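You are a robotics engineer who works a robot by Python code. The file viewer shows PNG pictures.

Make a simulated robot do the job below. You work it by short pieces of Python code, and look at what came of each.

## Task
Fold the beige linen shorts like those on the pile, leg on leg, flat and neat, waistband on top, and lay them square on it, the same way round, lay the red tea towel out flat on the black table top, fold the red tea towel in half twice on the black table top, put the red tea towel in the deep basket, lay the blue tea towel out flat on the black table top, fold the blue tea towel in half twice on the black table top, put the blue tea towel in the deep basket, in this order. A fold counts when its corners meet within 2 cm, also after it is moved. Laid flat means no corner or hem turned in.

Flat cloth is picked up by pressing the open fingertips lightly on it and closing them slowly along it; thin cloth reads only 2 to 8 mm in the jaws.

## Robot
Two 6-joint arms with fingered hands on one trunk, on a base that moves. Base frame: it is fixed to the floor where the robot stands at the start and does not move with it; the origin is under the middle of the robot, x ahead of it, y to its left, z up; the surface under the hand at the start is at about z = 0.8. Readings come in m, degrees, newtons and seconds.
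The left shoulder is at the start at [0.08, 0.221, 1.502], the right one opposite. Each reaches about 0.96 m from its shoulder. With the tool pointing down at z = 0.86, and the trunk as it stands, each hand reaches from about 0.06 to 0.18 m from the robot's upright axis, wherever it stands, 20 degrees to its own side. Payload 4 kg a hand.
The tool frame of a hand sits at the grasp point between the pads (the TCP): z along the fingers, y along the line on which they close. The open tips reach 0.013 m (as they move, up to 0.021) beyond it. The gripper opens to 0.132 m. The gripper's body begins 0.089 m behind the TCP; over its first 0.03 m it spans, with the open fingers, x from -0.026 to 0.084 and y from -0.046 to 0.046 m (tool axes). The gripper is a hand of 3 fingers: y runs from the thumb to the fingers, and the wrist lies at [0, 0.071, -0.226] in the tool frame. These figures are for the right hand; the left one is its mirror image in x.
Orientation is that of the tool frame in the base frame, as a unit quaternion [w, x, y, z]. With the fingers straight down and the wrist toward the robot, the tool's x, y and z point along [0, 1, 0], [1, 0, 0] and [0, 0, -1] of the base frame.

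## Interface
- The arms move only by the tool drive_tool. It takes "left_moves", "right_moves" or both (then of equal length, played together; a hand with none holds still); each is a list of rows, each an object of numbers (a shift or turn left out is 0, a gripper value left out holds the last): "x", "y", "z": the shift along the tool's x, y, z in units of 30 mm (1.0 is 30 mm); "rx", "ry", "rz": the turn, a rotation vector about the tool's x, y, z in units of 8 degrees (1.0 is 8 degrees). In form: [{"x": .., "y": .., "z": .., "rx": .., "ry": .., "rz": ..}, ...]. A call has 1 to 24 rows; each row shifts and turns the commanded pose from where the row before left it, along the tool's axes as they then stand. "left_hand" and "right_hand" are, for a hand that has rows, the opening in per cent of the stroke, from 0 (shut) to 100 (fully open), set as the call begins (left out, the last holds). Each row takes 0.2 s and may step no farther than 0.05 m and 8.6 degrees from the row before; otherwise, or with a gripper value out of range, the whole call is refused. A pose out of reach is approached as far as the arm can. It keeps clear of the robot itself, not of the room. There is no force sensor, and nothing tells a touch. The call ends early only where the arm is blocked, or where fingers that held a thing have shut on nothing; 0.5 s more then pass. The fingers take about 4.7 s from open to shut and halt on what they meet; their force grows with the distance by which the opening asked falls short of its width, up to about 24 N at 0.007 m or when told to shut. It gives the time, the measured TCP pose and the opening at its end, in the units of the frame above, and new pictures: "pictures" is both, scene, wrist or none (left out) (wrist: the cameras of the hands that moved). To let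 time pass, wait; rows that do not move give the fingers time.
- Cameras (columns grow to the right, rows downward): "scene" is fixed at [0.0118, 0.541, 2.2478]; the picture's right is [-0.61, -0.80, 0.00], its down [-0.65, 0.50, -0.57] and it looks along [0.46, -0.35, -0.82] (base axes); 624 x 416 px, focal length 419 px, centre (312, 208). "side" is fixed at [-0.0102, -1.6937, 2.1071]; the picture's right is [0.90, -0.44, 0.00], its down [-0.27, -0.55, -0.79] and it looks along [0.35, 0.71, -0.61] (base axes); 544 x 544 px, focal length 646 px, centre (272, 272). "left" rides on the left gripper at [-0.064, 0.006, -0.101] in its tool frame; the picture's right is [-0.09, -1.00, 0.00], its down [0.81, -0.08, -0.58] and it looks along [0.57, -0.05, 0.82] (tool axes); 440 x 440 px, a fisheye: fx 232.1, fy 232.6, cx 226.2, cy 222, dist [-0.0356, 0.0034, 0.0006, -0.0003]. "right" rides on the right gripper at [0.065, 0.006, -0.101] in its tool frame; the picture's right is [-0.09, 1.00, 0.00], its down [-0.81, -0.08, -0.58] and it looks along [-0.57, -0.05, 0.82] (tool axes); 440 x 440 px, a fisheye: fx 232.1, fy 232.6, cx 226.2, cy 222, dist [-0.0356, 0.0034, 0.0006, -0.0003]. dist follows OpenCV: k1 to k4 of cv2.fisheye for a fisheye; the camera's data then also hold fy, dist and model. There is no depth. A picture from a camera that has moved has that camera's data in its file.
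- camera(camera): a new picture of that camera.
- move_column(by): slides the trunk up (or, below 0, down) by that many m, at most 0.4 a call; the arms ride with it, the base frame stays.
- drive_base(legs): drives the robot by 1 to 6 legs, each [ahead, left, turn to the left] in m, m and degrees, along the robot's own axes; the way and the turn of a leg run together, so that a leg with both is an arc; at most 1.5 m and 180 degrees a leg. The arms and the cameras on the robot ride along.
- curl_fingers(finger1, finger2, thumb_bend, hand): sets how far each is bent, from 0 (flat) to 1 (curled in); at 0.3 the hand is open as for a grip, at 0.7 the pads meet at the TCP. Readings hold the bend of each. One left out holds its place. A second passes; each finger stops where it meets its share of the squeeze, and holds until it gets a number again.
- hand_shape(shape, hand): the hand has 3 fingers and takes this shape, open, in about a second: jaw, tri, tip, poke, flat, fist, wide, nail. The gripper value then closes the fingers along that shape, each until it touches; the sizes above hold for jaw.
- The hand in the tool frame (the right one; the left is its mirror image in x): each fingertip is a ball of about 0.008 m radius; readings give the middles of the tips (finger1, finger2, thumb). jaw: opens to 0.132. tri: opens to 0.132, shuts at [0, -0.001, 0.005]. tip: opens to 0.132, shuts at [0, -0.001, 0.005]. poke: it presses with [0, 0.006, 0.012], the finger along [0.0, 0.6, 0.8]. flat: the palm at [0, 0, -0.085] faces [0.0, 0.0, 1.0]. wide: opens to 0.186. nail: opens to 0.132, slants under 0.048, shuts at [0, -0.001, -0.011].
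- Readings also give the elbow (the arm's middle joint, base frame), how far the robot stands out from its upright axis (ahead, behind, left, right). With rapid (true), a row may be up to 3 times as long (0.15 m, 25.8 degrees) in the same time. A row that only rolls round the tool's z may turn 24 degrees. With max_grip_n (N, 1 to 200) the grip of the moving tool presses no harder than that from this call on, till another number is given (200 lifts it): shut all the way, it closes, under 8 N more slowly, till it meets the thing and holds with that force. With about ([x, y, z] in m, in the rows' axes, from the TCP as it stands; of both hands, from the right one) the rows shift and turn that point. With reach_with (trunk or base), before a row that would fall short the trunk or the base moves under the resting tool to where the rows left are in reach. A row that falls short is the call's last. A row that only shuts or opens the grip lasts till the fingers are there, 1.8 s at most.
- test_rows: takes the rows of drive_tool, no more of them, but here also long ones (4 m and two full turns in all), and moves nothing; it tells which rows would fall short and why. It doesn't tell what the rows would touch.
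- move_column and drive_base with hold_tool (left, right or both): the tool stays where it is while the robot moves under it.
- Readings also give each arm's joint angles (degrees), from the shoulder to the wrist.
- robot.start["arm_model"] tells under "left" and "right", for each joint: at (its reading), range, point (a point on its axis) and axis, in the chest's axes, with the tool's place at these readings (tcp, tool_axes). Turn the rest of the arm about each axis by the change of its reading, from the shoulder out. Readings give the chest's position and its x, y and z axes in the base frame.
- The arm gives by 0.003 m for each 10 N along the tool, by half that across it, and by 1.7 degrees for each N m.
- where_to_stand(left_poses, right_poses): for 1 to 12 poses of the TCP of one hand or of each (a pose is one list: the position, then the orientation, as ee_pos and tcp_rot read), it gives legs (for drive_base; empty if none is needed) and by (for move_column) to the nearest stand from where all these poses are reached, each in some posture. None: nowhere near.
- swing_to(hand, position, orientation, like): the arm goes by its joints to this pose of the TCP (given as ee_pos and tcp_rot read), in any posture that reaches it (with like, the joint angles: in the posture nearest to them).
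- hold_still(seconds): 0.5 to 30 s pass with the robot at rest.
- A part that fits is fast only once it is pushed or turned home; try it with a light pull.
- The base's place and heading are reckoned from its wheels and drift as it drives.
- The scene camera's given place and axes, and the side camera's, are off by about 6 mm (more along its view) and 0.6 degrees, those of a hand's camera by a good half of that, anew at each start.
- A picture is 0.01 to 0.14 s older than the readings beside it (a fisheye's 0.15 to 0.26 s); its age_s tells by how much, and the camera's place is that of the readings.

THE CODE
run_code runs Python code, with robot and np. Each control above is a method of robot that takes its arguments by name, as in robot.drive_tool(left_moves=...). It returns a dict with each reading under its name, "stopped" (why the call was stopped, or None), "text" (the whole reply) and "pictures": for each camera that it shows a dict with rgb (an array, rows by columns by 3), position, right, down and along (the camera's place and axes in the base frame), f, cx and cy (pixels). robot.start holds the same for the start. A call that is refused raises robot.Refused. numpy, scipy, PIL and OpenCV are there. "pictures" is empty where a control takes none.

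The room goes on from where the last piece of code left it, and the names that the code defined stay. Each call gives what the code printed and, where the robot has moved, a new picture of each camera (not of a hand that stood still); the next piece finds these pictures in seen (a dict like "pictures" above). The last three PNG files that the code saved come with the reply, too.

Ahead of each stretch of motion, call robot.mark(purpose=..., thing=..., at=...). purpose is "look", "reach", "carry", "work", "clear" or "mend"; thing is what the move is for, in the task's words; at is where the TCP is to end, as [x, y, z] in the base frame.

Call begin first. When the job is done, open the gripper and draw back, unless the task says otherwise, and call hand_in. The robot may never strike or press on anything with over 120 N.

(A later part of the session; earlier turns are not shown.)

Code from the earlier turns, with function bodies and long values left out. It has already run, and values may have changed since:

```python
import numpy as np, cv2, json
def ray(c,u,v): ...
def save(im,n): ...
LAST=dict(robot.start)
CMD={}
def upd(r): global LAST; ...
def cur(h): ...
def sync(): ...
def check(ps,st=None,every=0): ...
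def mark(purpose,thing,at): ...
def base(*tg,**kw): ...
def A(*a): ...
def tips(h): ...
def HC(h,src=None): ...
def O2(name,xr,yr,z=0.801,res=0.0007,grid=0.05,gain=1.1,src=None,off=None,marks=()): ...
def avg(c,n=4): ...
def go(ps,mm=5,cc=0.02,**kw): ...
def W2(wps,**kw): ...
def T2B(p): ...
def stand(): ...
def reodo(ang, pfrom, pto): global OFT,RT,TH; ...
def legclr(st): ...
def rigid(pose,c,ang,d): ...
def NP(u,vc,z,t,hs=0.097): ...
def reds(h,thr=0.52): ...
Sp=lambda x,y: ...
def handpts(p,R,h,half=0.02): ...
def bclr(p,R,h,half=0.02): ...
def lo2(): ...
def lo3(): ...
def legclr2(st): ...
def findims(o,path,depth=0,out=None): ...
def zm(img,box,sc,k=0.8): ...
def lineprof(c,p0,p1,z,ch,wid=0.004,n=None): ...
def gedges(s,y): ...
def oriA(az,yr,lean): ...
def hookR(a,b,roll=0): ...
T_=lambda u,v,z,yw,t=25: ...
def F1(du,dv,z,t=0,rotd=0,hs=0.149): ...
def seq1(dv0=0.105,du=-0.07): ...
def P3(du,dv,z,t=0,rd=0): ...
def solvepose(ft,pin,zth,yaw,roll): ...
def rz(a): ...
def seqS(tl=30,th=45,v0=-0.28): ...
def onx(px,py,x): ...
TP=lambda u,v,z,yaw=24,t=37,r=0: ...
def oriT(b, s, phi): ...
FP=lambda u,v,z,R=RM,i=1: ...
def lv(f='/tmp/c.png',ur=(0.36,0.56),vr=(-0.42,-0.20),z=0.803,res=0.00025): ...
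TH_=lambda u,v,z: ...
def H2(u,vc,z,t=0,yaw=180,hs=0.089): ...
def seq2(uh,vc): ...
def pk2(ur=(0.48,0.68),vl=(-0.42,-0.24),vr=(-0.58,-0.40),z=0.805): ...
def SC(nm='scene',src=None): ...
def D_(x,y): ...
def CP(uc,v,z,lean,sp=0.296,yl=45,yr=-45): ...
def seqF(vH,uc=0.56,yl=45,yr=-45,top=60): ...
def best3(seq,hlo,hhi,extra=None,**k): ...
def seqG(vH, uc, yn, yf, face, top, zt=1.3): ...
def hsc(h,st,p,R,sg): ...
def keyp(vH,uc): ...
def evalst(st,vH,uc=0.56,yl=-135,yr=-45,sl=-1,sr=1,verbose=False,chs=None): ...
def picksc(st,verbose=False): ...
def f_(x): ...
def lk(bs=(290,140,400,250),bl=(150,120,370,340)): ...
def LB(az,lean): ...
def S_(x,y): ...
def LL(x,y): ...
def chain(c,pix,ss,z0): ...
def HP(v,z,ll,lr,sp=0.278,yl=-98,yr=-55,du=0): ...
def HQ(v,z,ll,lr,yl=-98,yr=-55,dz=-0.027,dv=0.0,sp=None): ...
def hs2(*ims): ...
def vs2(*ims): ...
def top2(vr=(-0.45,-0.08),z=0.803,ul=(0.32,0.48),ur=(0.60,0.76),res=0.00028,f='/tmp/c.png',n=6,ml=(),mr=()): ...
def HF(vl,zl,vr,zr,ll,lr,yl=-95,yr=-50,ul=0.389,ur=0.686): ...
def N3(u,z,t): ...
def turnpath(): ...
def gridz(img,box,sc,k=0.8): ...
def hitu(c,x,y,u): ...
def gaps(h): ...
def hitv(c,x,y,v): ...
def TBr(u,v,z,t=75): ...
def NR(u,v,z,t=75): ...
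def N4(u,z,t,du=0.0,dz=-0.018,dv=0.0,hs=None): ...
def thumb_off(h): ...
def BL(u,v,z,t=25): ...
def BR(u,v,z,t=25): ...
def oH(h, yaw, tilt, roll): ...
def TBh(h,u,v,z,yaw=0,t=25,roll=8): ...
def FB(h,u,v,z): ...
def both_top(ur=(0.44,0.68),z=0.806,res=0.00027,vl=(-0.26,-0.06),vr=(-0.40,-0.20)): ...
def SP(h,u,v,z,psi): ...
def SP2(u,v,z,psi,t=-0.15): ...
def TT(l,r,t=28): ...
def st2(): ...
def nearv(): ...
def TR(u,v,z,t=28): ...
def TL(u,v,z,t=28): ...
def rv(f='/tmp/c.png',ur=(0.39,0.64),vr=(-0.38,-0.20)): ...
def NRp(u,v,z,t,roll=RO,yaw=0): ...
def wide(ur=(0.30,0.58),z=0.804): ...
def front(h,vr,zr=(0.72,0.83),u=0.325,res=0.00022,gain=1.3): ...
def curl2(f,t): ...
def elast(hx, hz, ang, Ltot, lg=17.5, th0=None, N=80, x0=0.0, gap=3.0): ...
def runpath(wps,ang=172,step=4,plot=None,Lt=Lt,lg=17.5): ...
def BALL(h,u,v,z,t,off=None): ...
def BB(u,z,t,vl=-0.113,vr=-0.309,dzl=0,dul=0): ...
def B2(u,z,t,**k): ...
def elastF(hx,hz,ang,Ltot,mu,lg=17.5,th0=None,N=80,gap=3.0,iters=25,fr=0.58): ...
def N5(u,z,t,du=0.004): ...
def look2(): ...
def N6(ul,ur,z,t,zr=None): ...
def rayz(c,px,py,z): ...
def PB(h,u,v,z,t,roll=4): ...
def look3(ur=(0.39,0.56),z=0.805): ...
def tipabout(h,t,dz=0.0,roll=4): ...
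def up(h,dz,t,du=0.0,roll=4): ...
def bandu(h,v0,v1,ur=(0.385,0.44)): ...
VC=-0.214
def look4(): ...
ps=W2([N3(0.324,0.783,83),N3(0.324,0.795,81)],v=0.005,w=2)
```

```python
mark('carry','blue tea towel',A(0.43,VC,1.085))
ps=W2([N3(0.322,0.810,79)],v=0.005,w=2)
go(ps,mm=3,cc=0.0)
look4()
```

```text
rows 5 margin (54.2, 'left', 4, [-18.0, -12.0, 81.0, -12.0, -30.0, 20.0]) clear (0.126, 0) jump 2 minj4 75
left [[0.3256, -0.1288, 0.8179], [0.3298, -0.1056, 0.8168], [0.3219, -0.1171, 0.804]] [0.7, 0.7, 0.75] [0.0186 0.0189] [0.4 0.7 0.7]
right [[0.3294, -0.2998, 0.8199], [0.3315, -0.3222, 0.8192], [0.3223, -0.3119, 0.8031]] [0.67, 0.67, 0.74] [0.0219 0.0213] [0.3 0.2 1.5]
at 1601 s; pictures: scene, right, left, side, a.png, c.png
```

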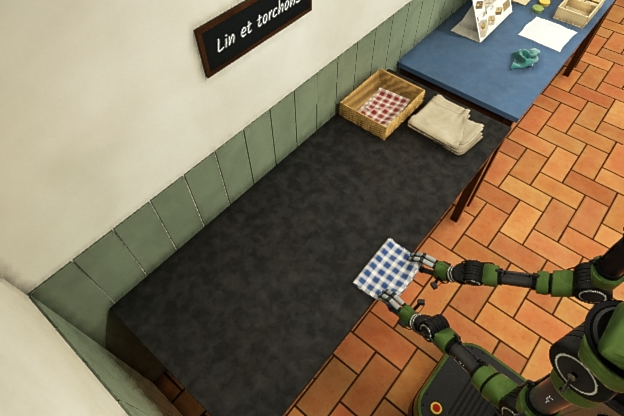

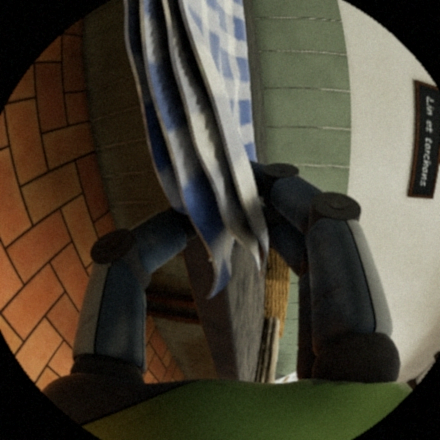

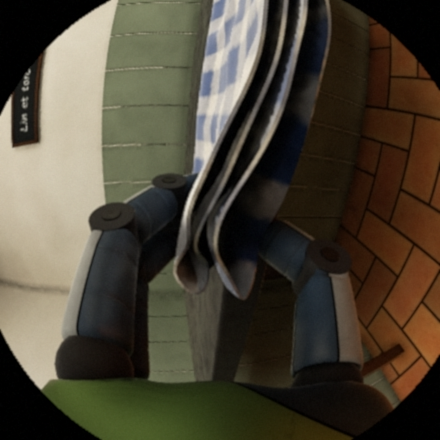

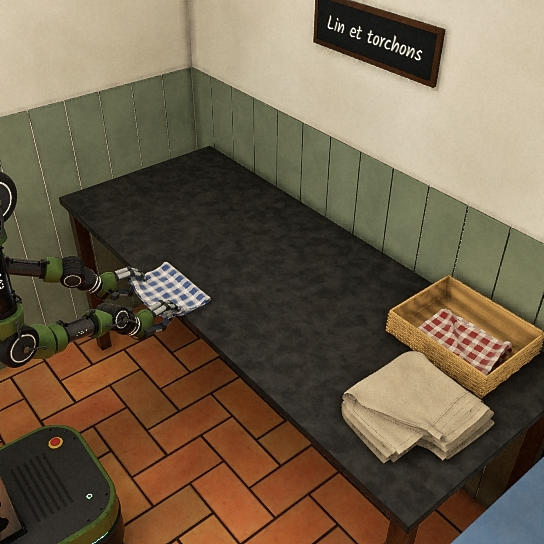

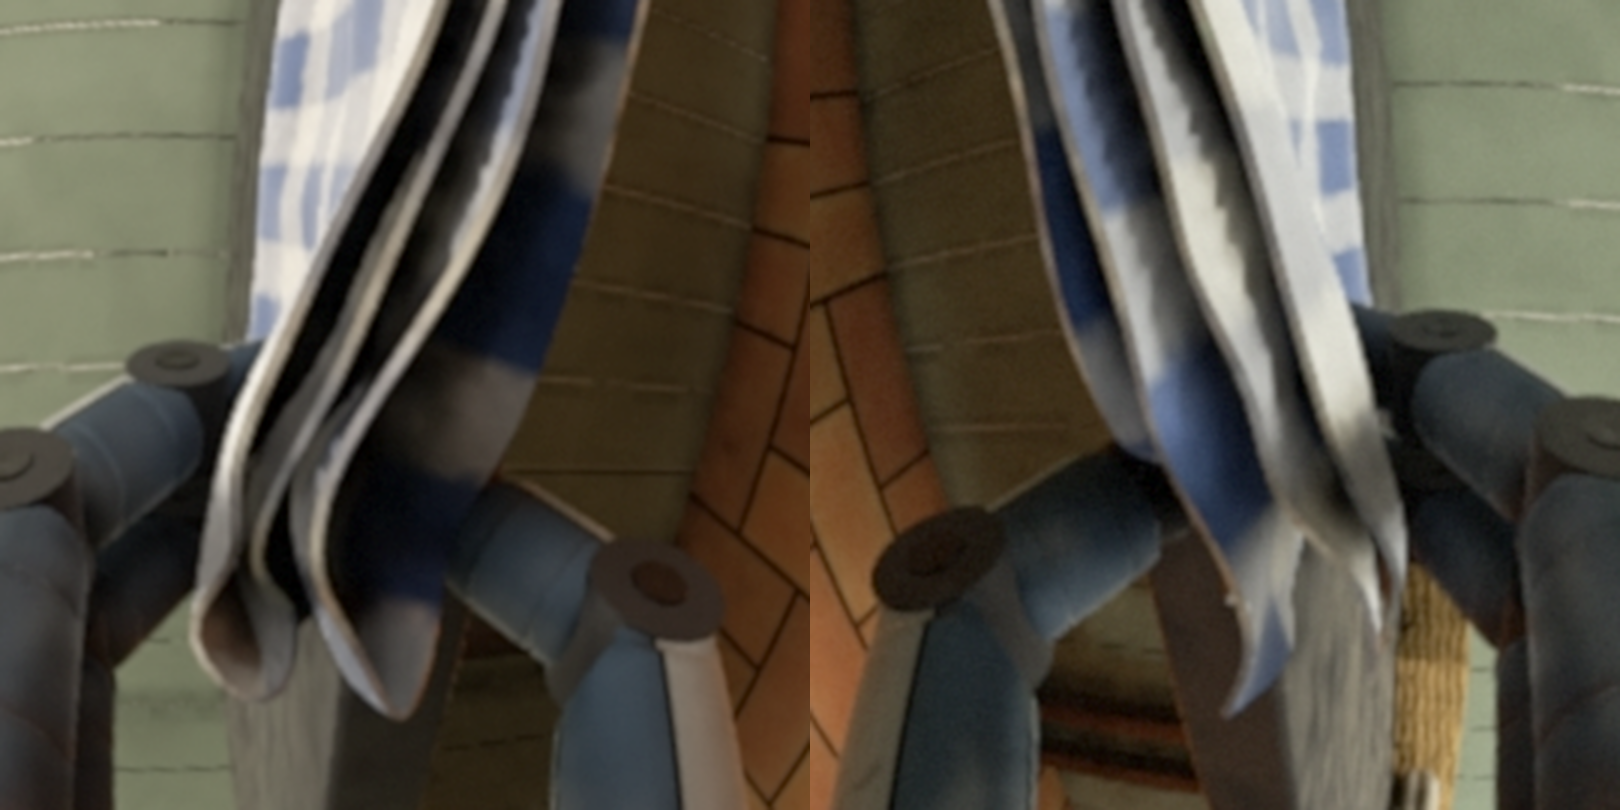

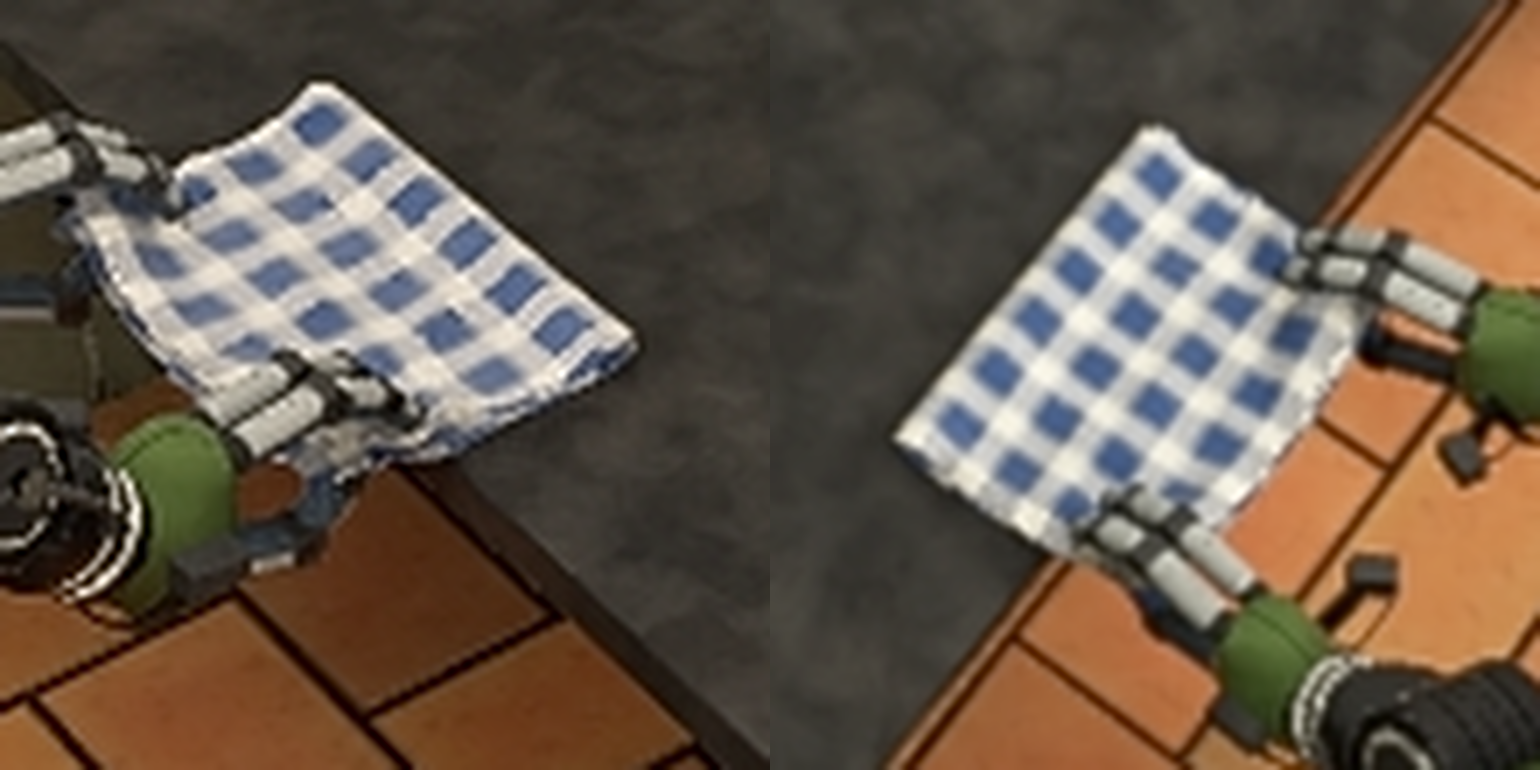

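```python
ps=W2([N3(0.343,0.865,71),N3(0.382,0.918,64),N3(0.425,0.975,58),N3(0.43,1.085,57)],v=0.014,w=2.5)
go(ps,mm=3,cc=0.0)
look4()
save(np.hstack([zm(seen['side']['rgb'],(130,150,290,310),5,0.85),zm(seen['scene']['rgb'],(300,170,460,330),5,0.85)]),'/tmp/c.png')
```

```text
rows 24 margin (8.0, 'left', 23, [-11.0, 14.0, 111.0, 3.0, -107.0, 7.0]) clear (0.126, 0) jump 5 minj4 82
left [[0.436, -0.129, 1.0909], [0.4379, -0.1056, 1.0898], [0.4274, -0.1173, 1.0792]] [0.7, 0.7, 0.75] [0.0186 0.019 ] [0.9 0.9 0.7]
right [[0.4408, -0.2992, 1.0917], [0.4424, -0.3217, 1.0904], [0.4279, -0.3113, 1.0788]] [0.67, 0.67, 0.74] [0.0219 0.0213] [ 0.7 -0.3  0.9]
at 1606 s; pictures: scene, right, left, side, a.png, c.png
```

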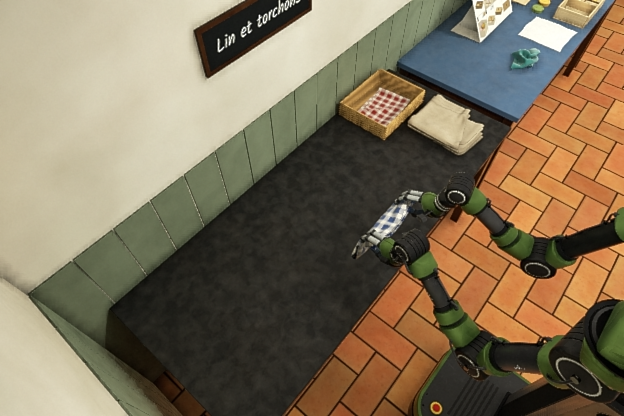

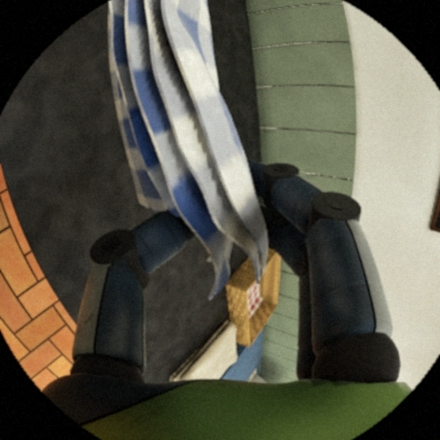

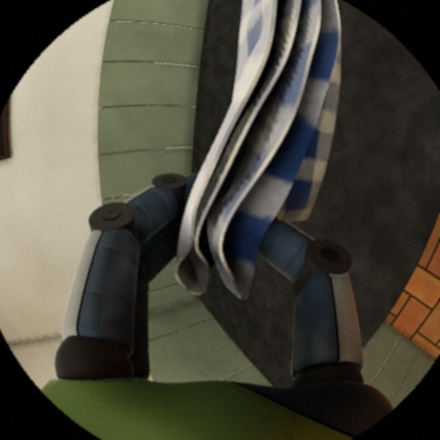

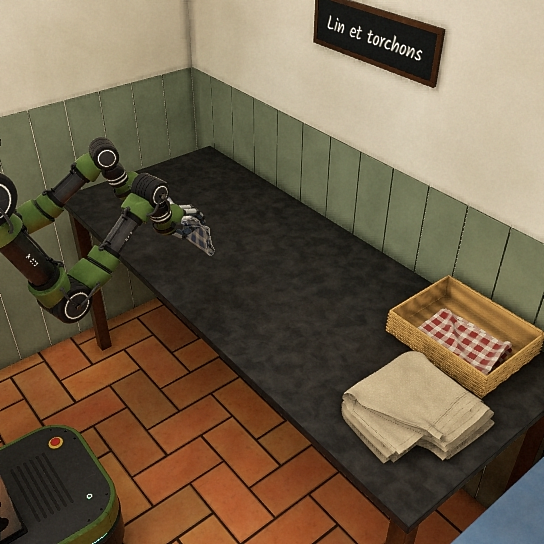

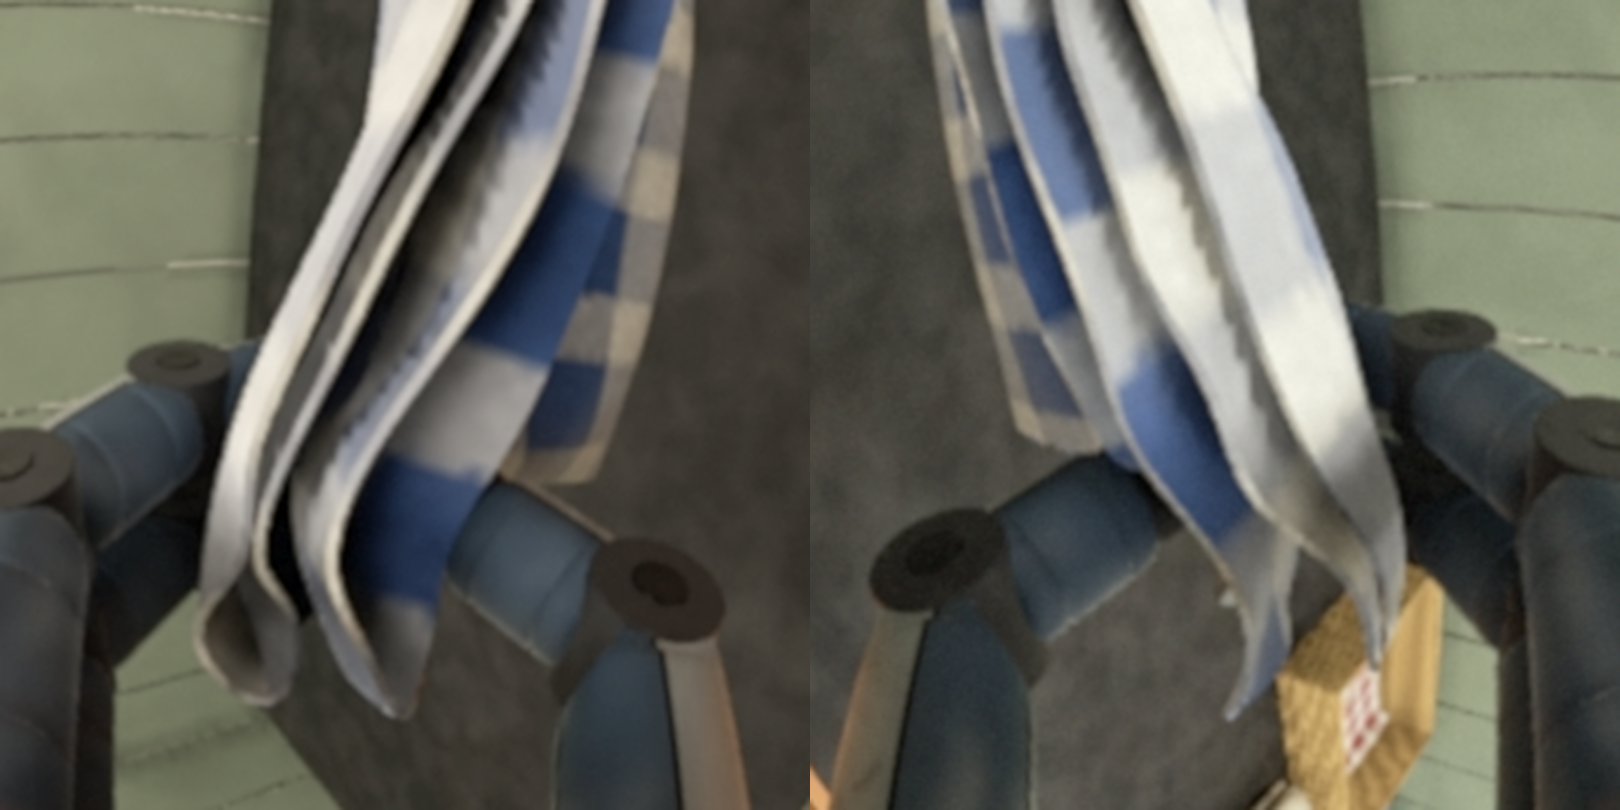

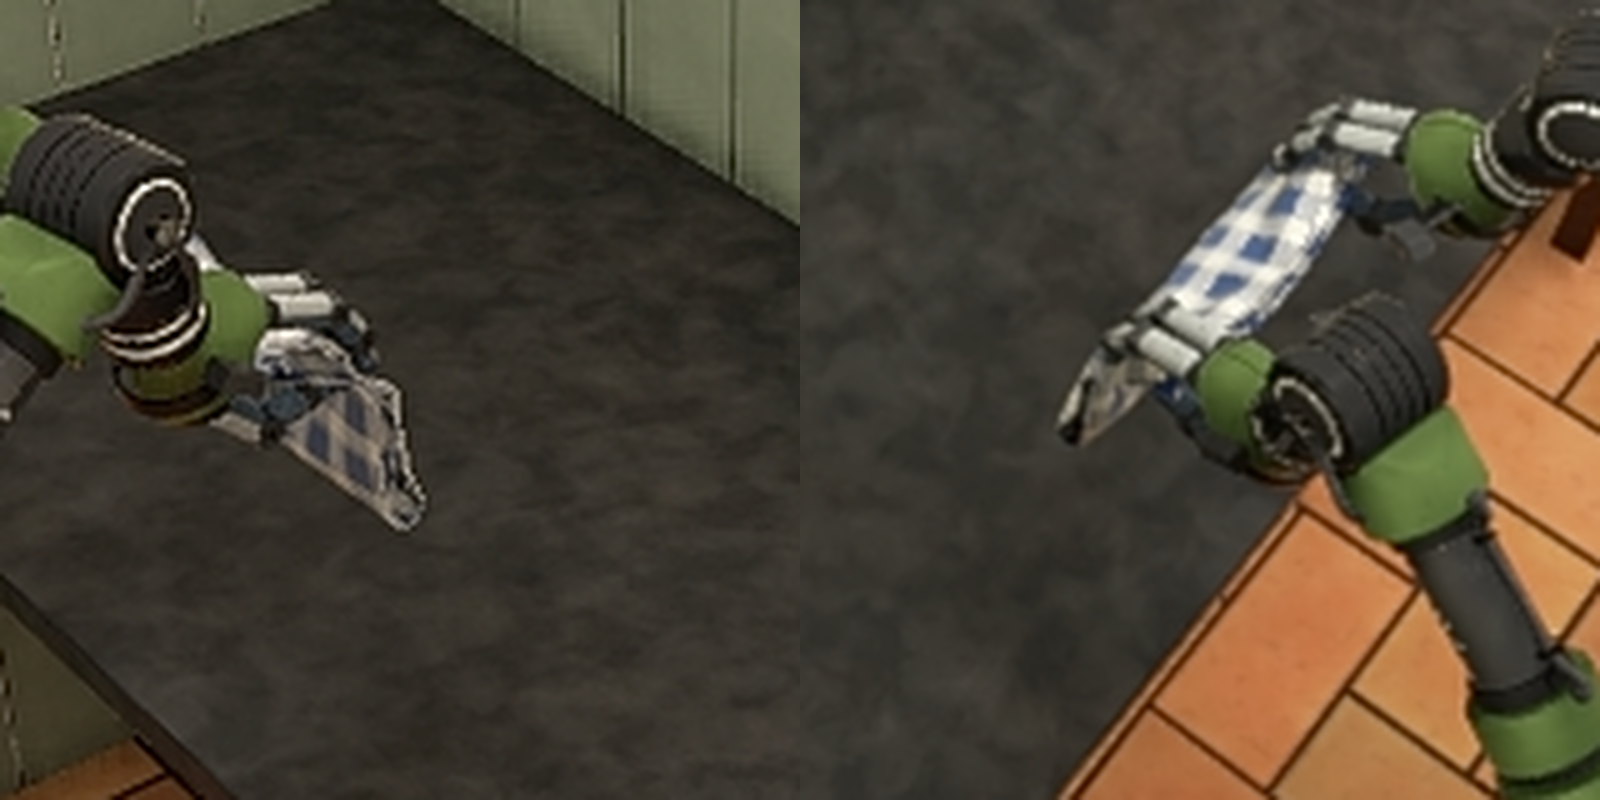

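```python
mark('carry','blue tea towel',A(0.84,-0.89,1.085))
print([ (h,np.round(LAST[h+'_elbow'],3)) for h in ('left','right') if h+'_elbow' in LAST])
base((0.19,-0.856,-2.7))
look4()
a=O2('left',(0.70,1.10),(-1.14,-0.72),z=0.885,res=0.0005,grid=0.02,gain=1.2); b=O2('right',(0.70,1.10),(-1.14,-0.72),z=0.885,res=0.0005,grid=0.02,gain=1.2)
save(hs2(a,b),'/tmp/b.png')
save(np.hstack([zm(seen['side']['rgb'],(370,200,544,410),4,0.85),zm(seen['scene']['rgb'],(320,0,530,210),4,0.85)]),'/tmp/c.png')
```

```text
[('left', array([0.095, 0.029, 1.1  ])), ('right', array([ 0.121, -0.357,  1.101]))]
legs [[0.4302, -0.6269, -2.3]] -> [0.185, -0.866, -3.2, 1.454]
left [[0.8517, -0.8113, 1.0907], [0.8548, -0.788, 1.0897], [0.8437, -0.7991, 1.0791]] [0.7, 0.7, 0.75] [0.0186 0.019 ] [0. 0. 0.]
right [[0.8477, -0.9816, 1.0918], [0.8482, -1.0041, 1.0904], [0.8341, -0.993, 1.0789]] [0.67, 0.67, 0.74] [0.0219 0.0213] [0. 0. 0.]
at 1610 s; pictures: scene, right, left, side, a.png, b.png, c.png
```

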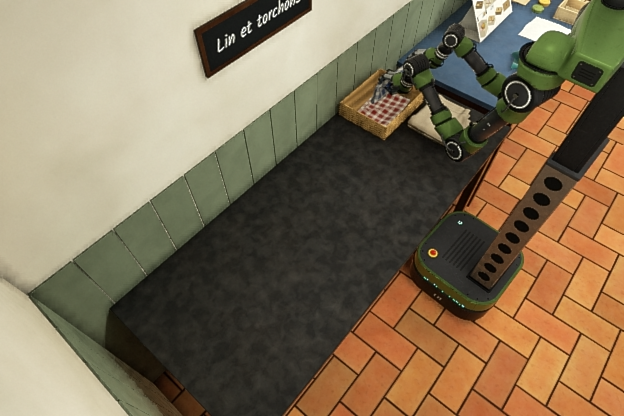

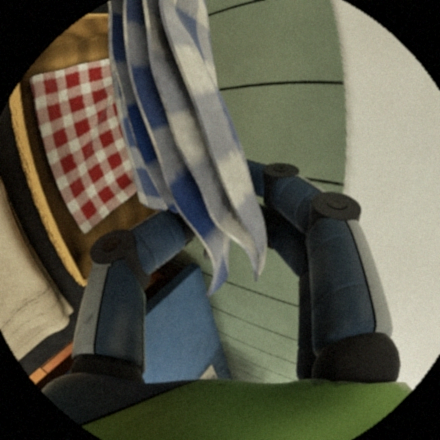

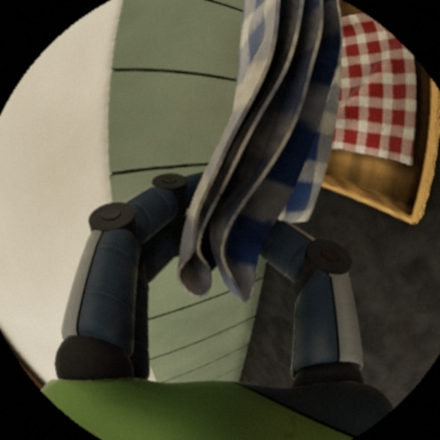

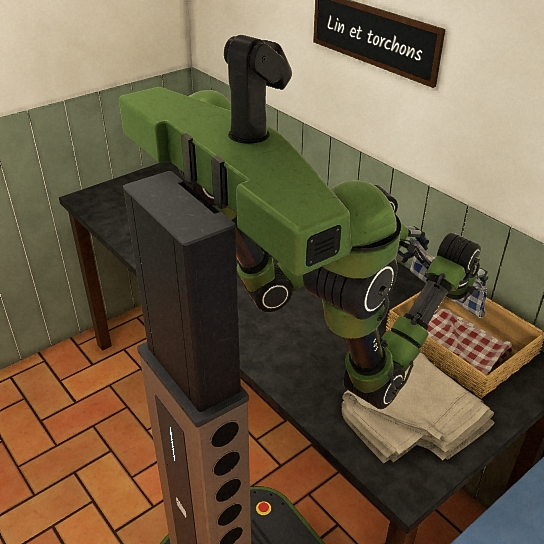

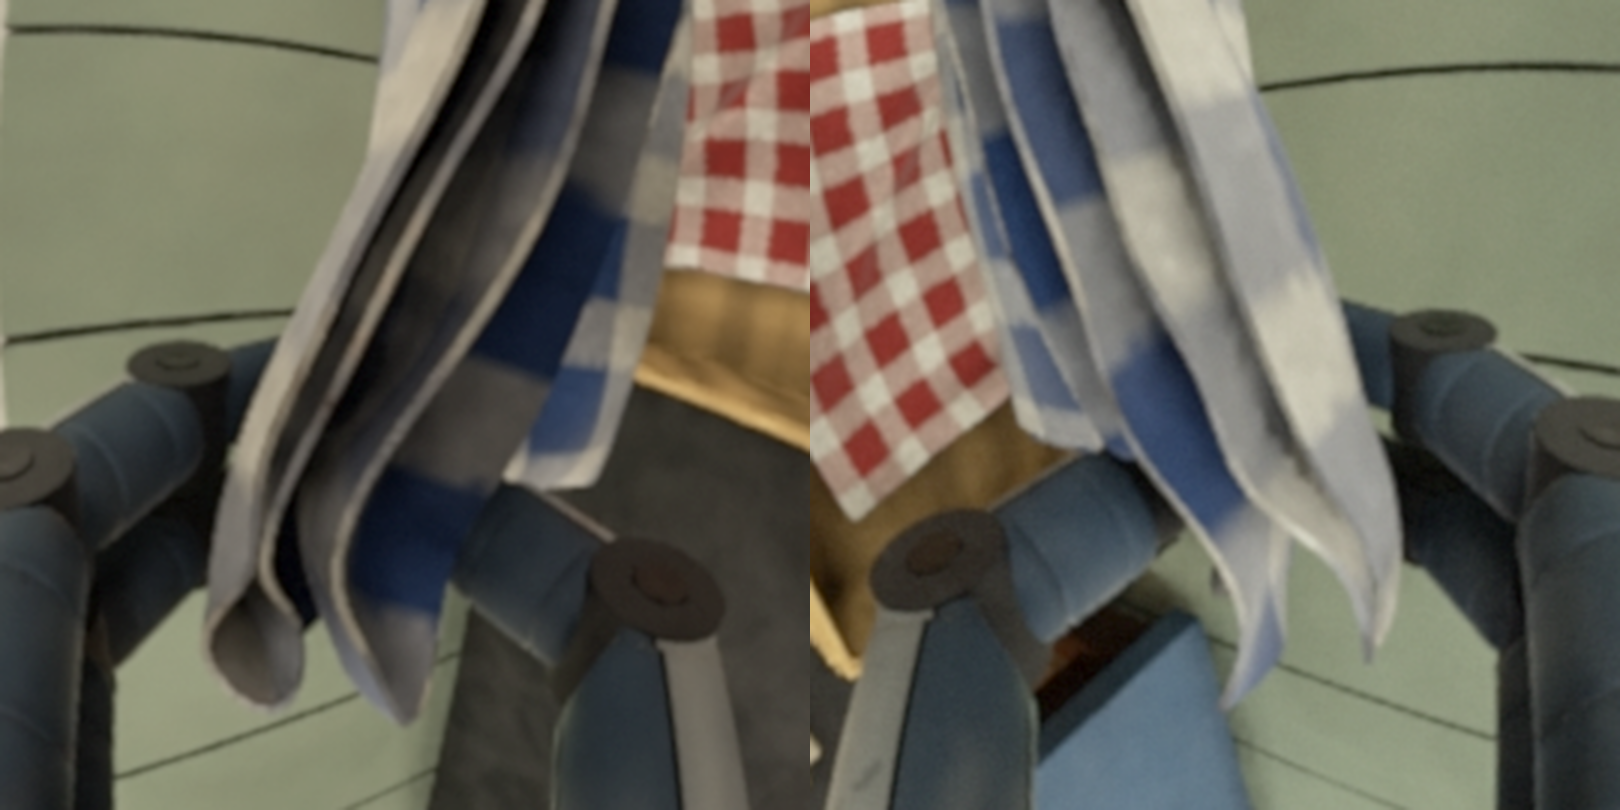

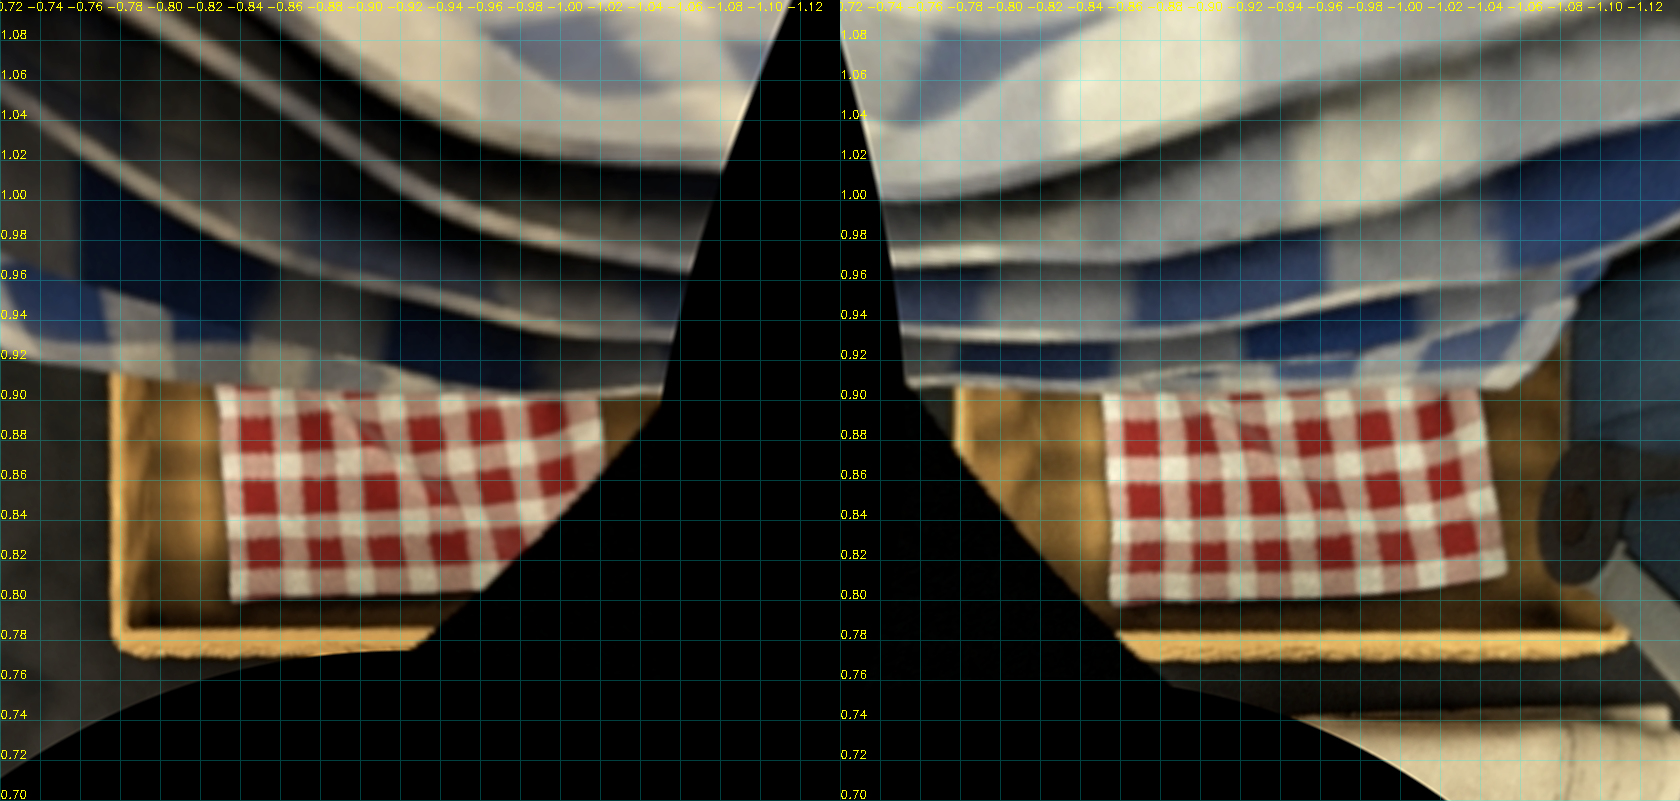

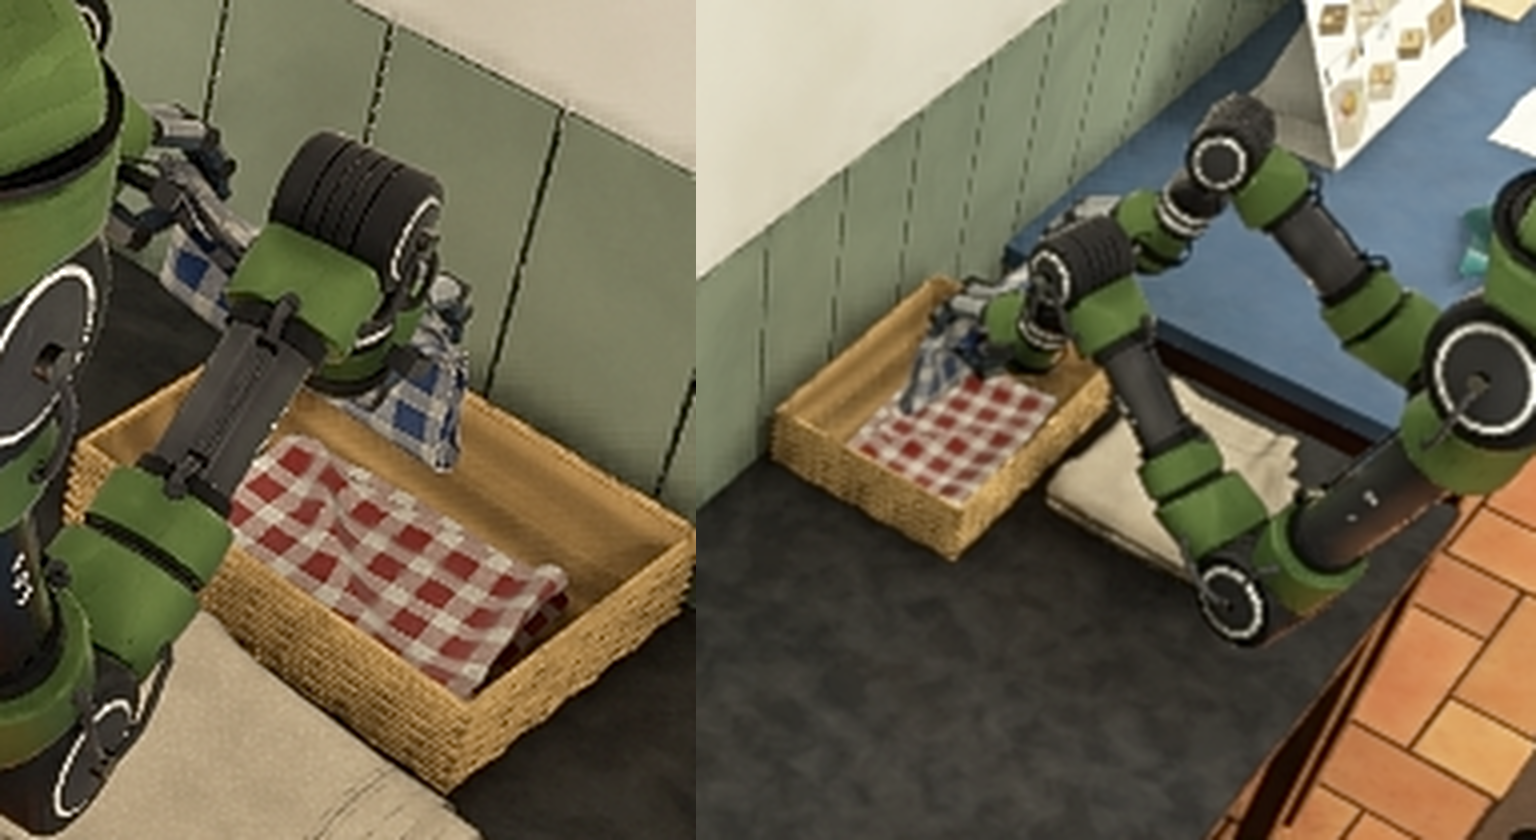

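```python
reodo(0,(0.785,-0.783),(0.781,-0.772)); print(stand())
cl=HC('left'); cr=HC('right')
print(cur('left')[0],cur('right')[0],cl['position'],cr['position'])
def rayv(c,px,py,v):
    d=ray(c,px,py); return c['position']+d*(v-c['position'][1])/d[1]
for dv in (0.020,0.025,0.030):
    print(rayv(cl,307.5,221,tips('left')[2][1]+dv).round(3), rayv(cr,141.5,203,tips('right')[2][1]-dv).round(3))
a=O2('left',(0.82,0.96),(-1.04,-0.74),z=0.965,res=0.0004,grid=0.02,gain=1.6); b=O2('right',(0.82,0.96),(-1.04,-0.74),z=0.965,res=0.0004,grid=0.02,gain=1.6)
save(vs2(a,b),'/tmp/a.png')
```

```text
(0.18128361242545787, -0.8546089905308735, -3.1999999999999997, 1.4537)
[ 0.84146175 -0.78781472  1.0842    ] [ 0.831545   -0.98238527  1.0842    ] [ 0.75056923 -0.83183285  1.14748994] [ 0.74492078 -0.93201314  1.15081972]
[ 0.838 -0.768  1.011] [ 0.842 -1.002  0.989]
[ 0.845 -0.763  1.001] [ 0.849 -1.007  0.977]
[ 0.852 -0.758  0.99 ] [ 0.856 -1.012  0.966]
at 1610 s; pictures: a.png
```

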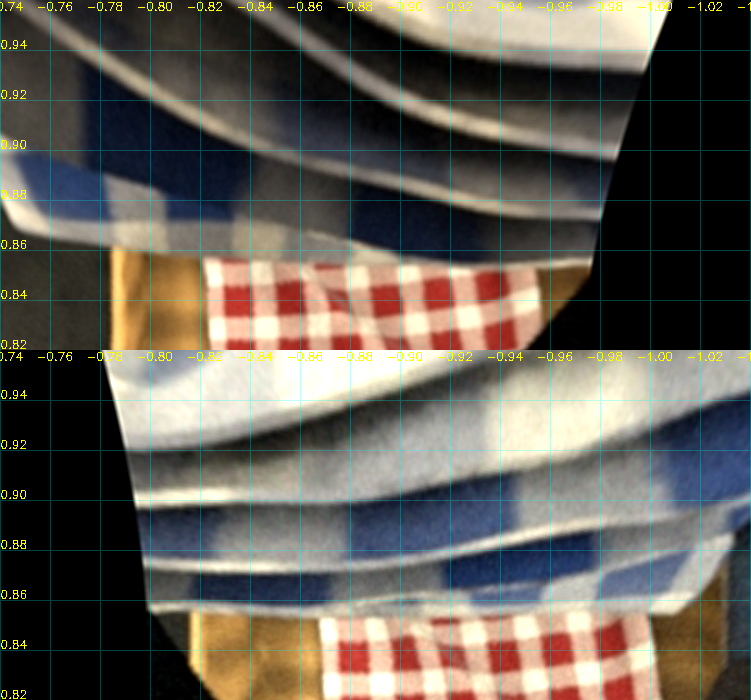

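```python
VC=-0.9335
wp=[(0.93,1.03,52),(0.983,0.975,45),(0.987,0.927,41),(0.980,0.914,38),(0.957,0.902,34),(0.932,0.888,30),(0.911,0.872,26),(0.895,0.852,22),(0.889,0.841,20),(0.885,0.855,14)]
s0=stand()
for ch in (1.454,1.42,1.40,1.38,1.36):
    st=(s0[0],s0[1],s0[2],ch)
    ps={h:[N3(*w)[i] for w in wp] for i,h in enumerate(('left','right'))}
    print(ch,end=' '); check(ps,st=st)
for w in wp[2:]:
    L_,R_=N3(*w)
    try: print(w,bclr(*L_,'left',0.012),bclr(*R_,'right',0.012))
    except Exception as e: print(w,'above')
```

```text
1.454 rows 10 margin (-11.6, 'right', 9, [-5.0, 54.0, 2.0, 7.0, -93.0, -3.0]) clear (0.126, 0) jump 31 minj4 2
1.42 rows 10 margin (-3.5, 'right', 9, [-5.0, 56.0, 10.0, 7.0, -96.0, -3.0]) clear (0.126, 0) jump 28 minj4 10
1.4 rows 10 margin (6.2, 'right', 9, [-5.0, 54.0, 20.0, 7.0, -100.0, -3.0]) clear (0.126, 0) jump 27 minj4 20
1.38 rows 10 margin (7.4, 'right', 0, [-5.0, 32.0, 88.0, 6.0, -108.0, -2.0]) clear (0.126, 0) jump 26 minj4 31
1.36 rows 10 margin (2.7, 'right', 9, [-5.0, 49.0, 38.0, 7.0, -112.0, -1.0]) clear (0.126, 0) jump 25 minj4 38
(0.987, 0.927, 41) above
(0.98, 0.914, 38) above
(0.957, 0.902, 34) above
(0.932, 0.888, 30) above
(0.911, 0.872, 26) {'wall': np.float64(0.118), 'far': np.float64(0.18), 'near': np.float64(0.07), 'left': np.float64(0.046), 'right': np.float64(0.25)} {'wall': np.float64(0.118), 'far': np.float64(0.18), 'near': np.float64(0.07), 'left': np.float64(0.253), 'right': np.float64(0.043)}
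(0.895, 0.852, 22) {'wall': np.float64(0.13), 'far': np.float64(0.195), 'near': np.float64(0.047), 'left': np.float64(0.043), 'right': np.float64(0.25)} {'wall': np.float64(0.13), 'far': np.float64(0.195), 'near': np.float64(0.047), 'left': np.float64(0.253), 'right': np.float64(0.04)}
(0.889, 0.841, 20) {'wall': np.float64(0.134), 'far': np.float64(0.111), 'near': np.float64(0.043), 'left': np.float64(0.034), 'right': np.float64(0.25)} {'wall': np.float64(0.134), 'far': np.float64(0.111), 'near': np.float64(0.043), 'left': np.float64(0.253), 'right': np.float64(0.031)}
(0.885, 0.855, 14) {'wall': np.float64(0.133), 'far': np.float64(0.202), 'near': np.float64(0.048), 'left': np.float64(0.046), 'right': np.float64(0.25)} {'wall': np.float64(0.133), 'far': np.float64(0.202), 'near': np.float64(0.048), 'left': np.float64(0.253), 'right': np.float64(0.043)}
at 1610 s; pictures: none, as the robot has not moved
```

```python
mark('carry','blue tea towel',A(0.889,VC,0.841))
upd(robot.move_column(by=1.392-stand()[3])); sync(); print(stand())
ps=W2([N3(0.925,1.018,52),N3(0.978,0.982,46),N3(0.986,0.935,42)],v=0.012,w=2.5)
go(ps,mm=3,cc=0.0)
def look5():
    for c in ('left','right','side','scene'): avg(c,6)
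    save(np.hstack([zm(seen['left']['rgb'],(60,0,440,380),2.2,0.75),zm(seen['right']['rgb'],(0,0,380,380),2.2,0.75)]),'/tmp/a.png')
    save(np.hstack([zm(seen['side']['rgb'],(400,260,544,404),6,0.85),zm(seen['scene']['rgb'],(330,45,438,153),8,0.85)]),'/tmp/c.png')
    for h in ('left','right'): print(h,tips(h).round(4).tolist(),LAST[h+'_bend'],gaps(h),((CMD[h][0]-cur(h)[0])*1000).round(1))
look5()
```

```text
(0.18146991793903627, -0.8548218056046119, -3.1999999999999997, 1.3919)
rows 20 margin (8.4, 'right', 1, [-11.0, 17.0, 107.0, 3.0, -107.0, 6.0]) clear (0.125, 2) jump 4 minj4 50
left [[0.9951, -0.8483, 0.9386], [0.9967, -0.8248, 0.9371], [0.9837, -0.8365, 0.9297]] [0.7, 0.7, 0.75] [0.0186 0.019 ] [-0.8  0.7  0.9]
right [[0.9985, -1.019, 0.9385], [0.9996, -1.042, 0.9348], [0.9827, -1.0311, 0.9294]] [0.67, 0.67, 0.74] [0.0219 0.0209] [ 0.6 -0.1  0.9]
at 1617 s; pictures: scene, right, left, side, a.png, c.png
```

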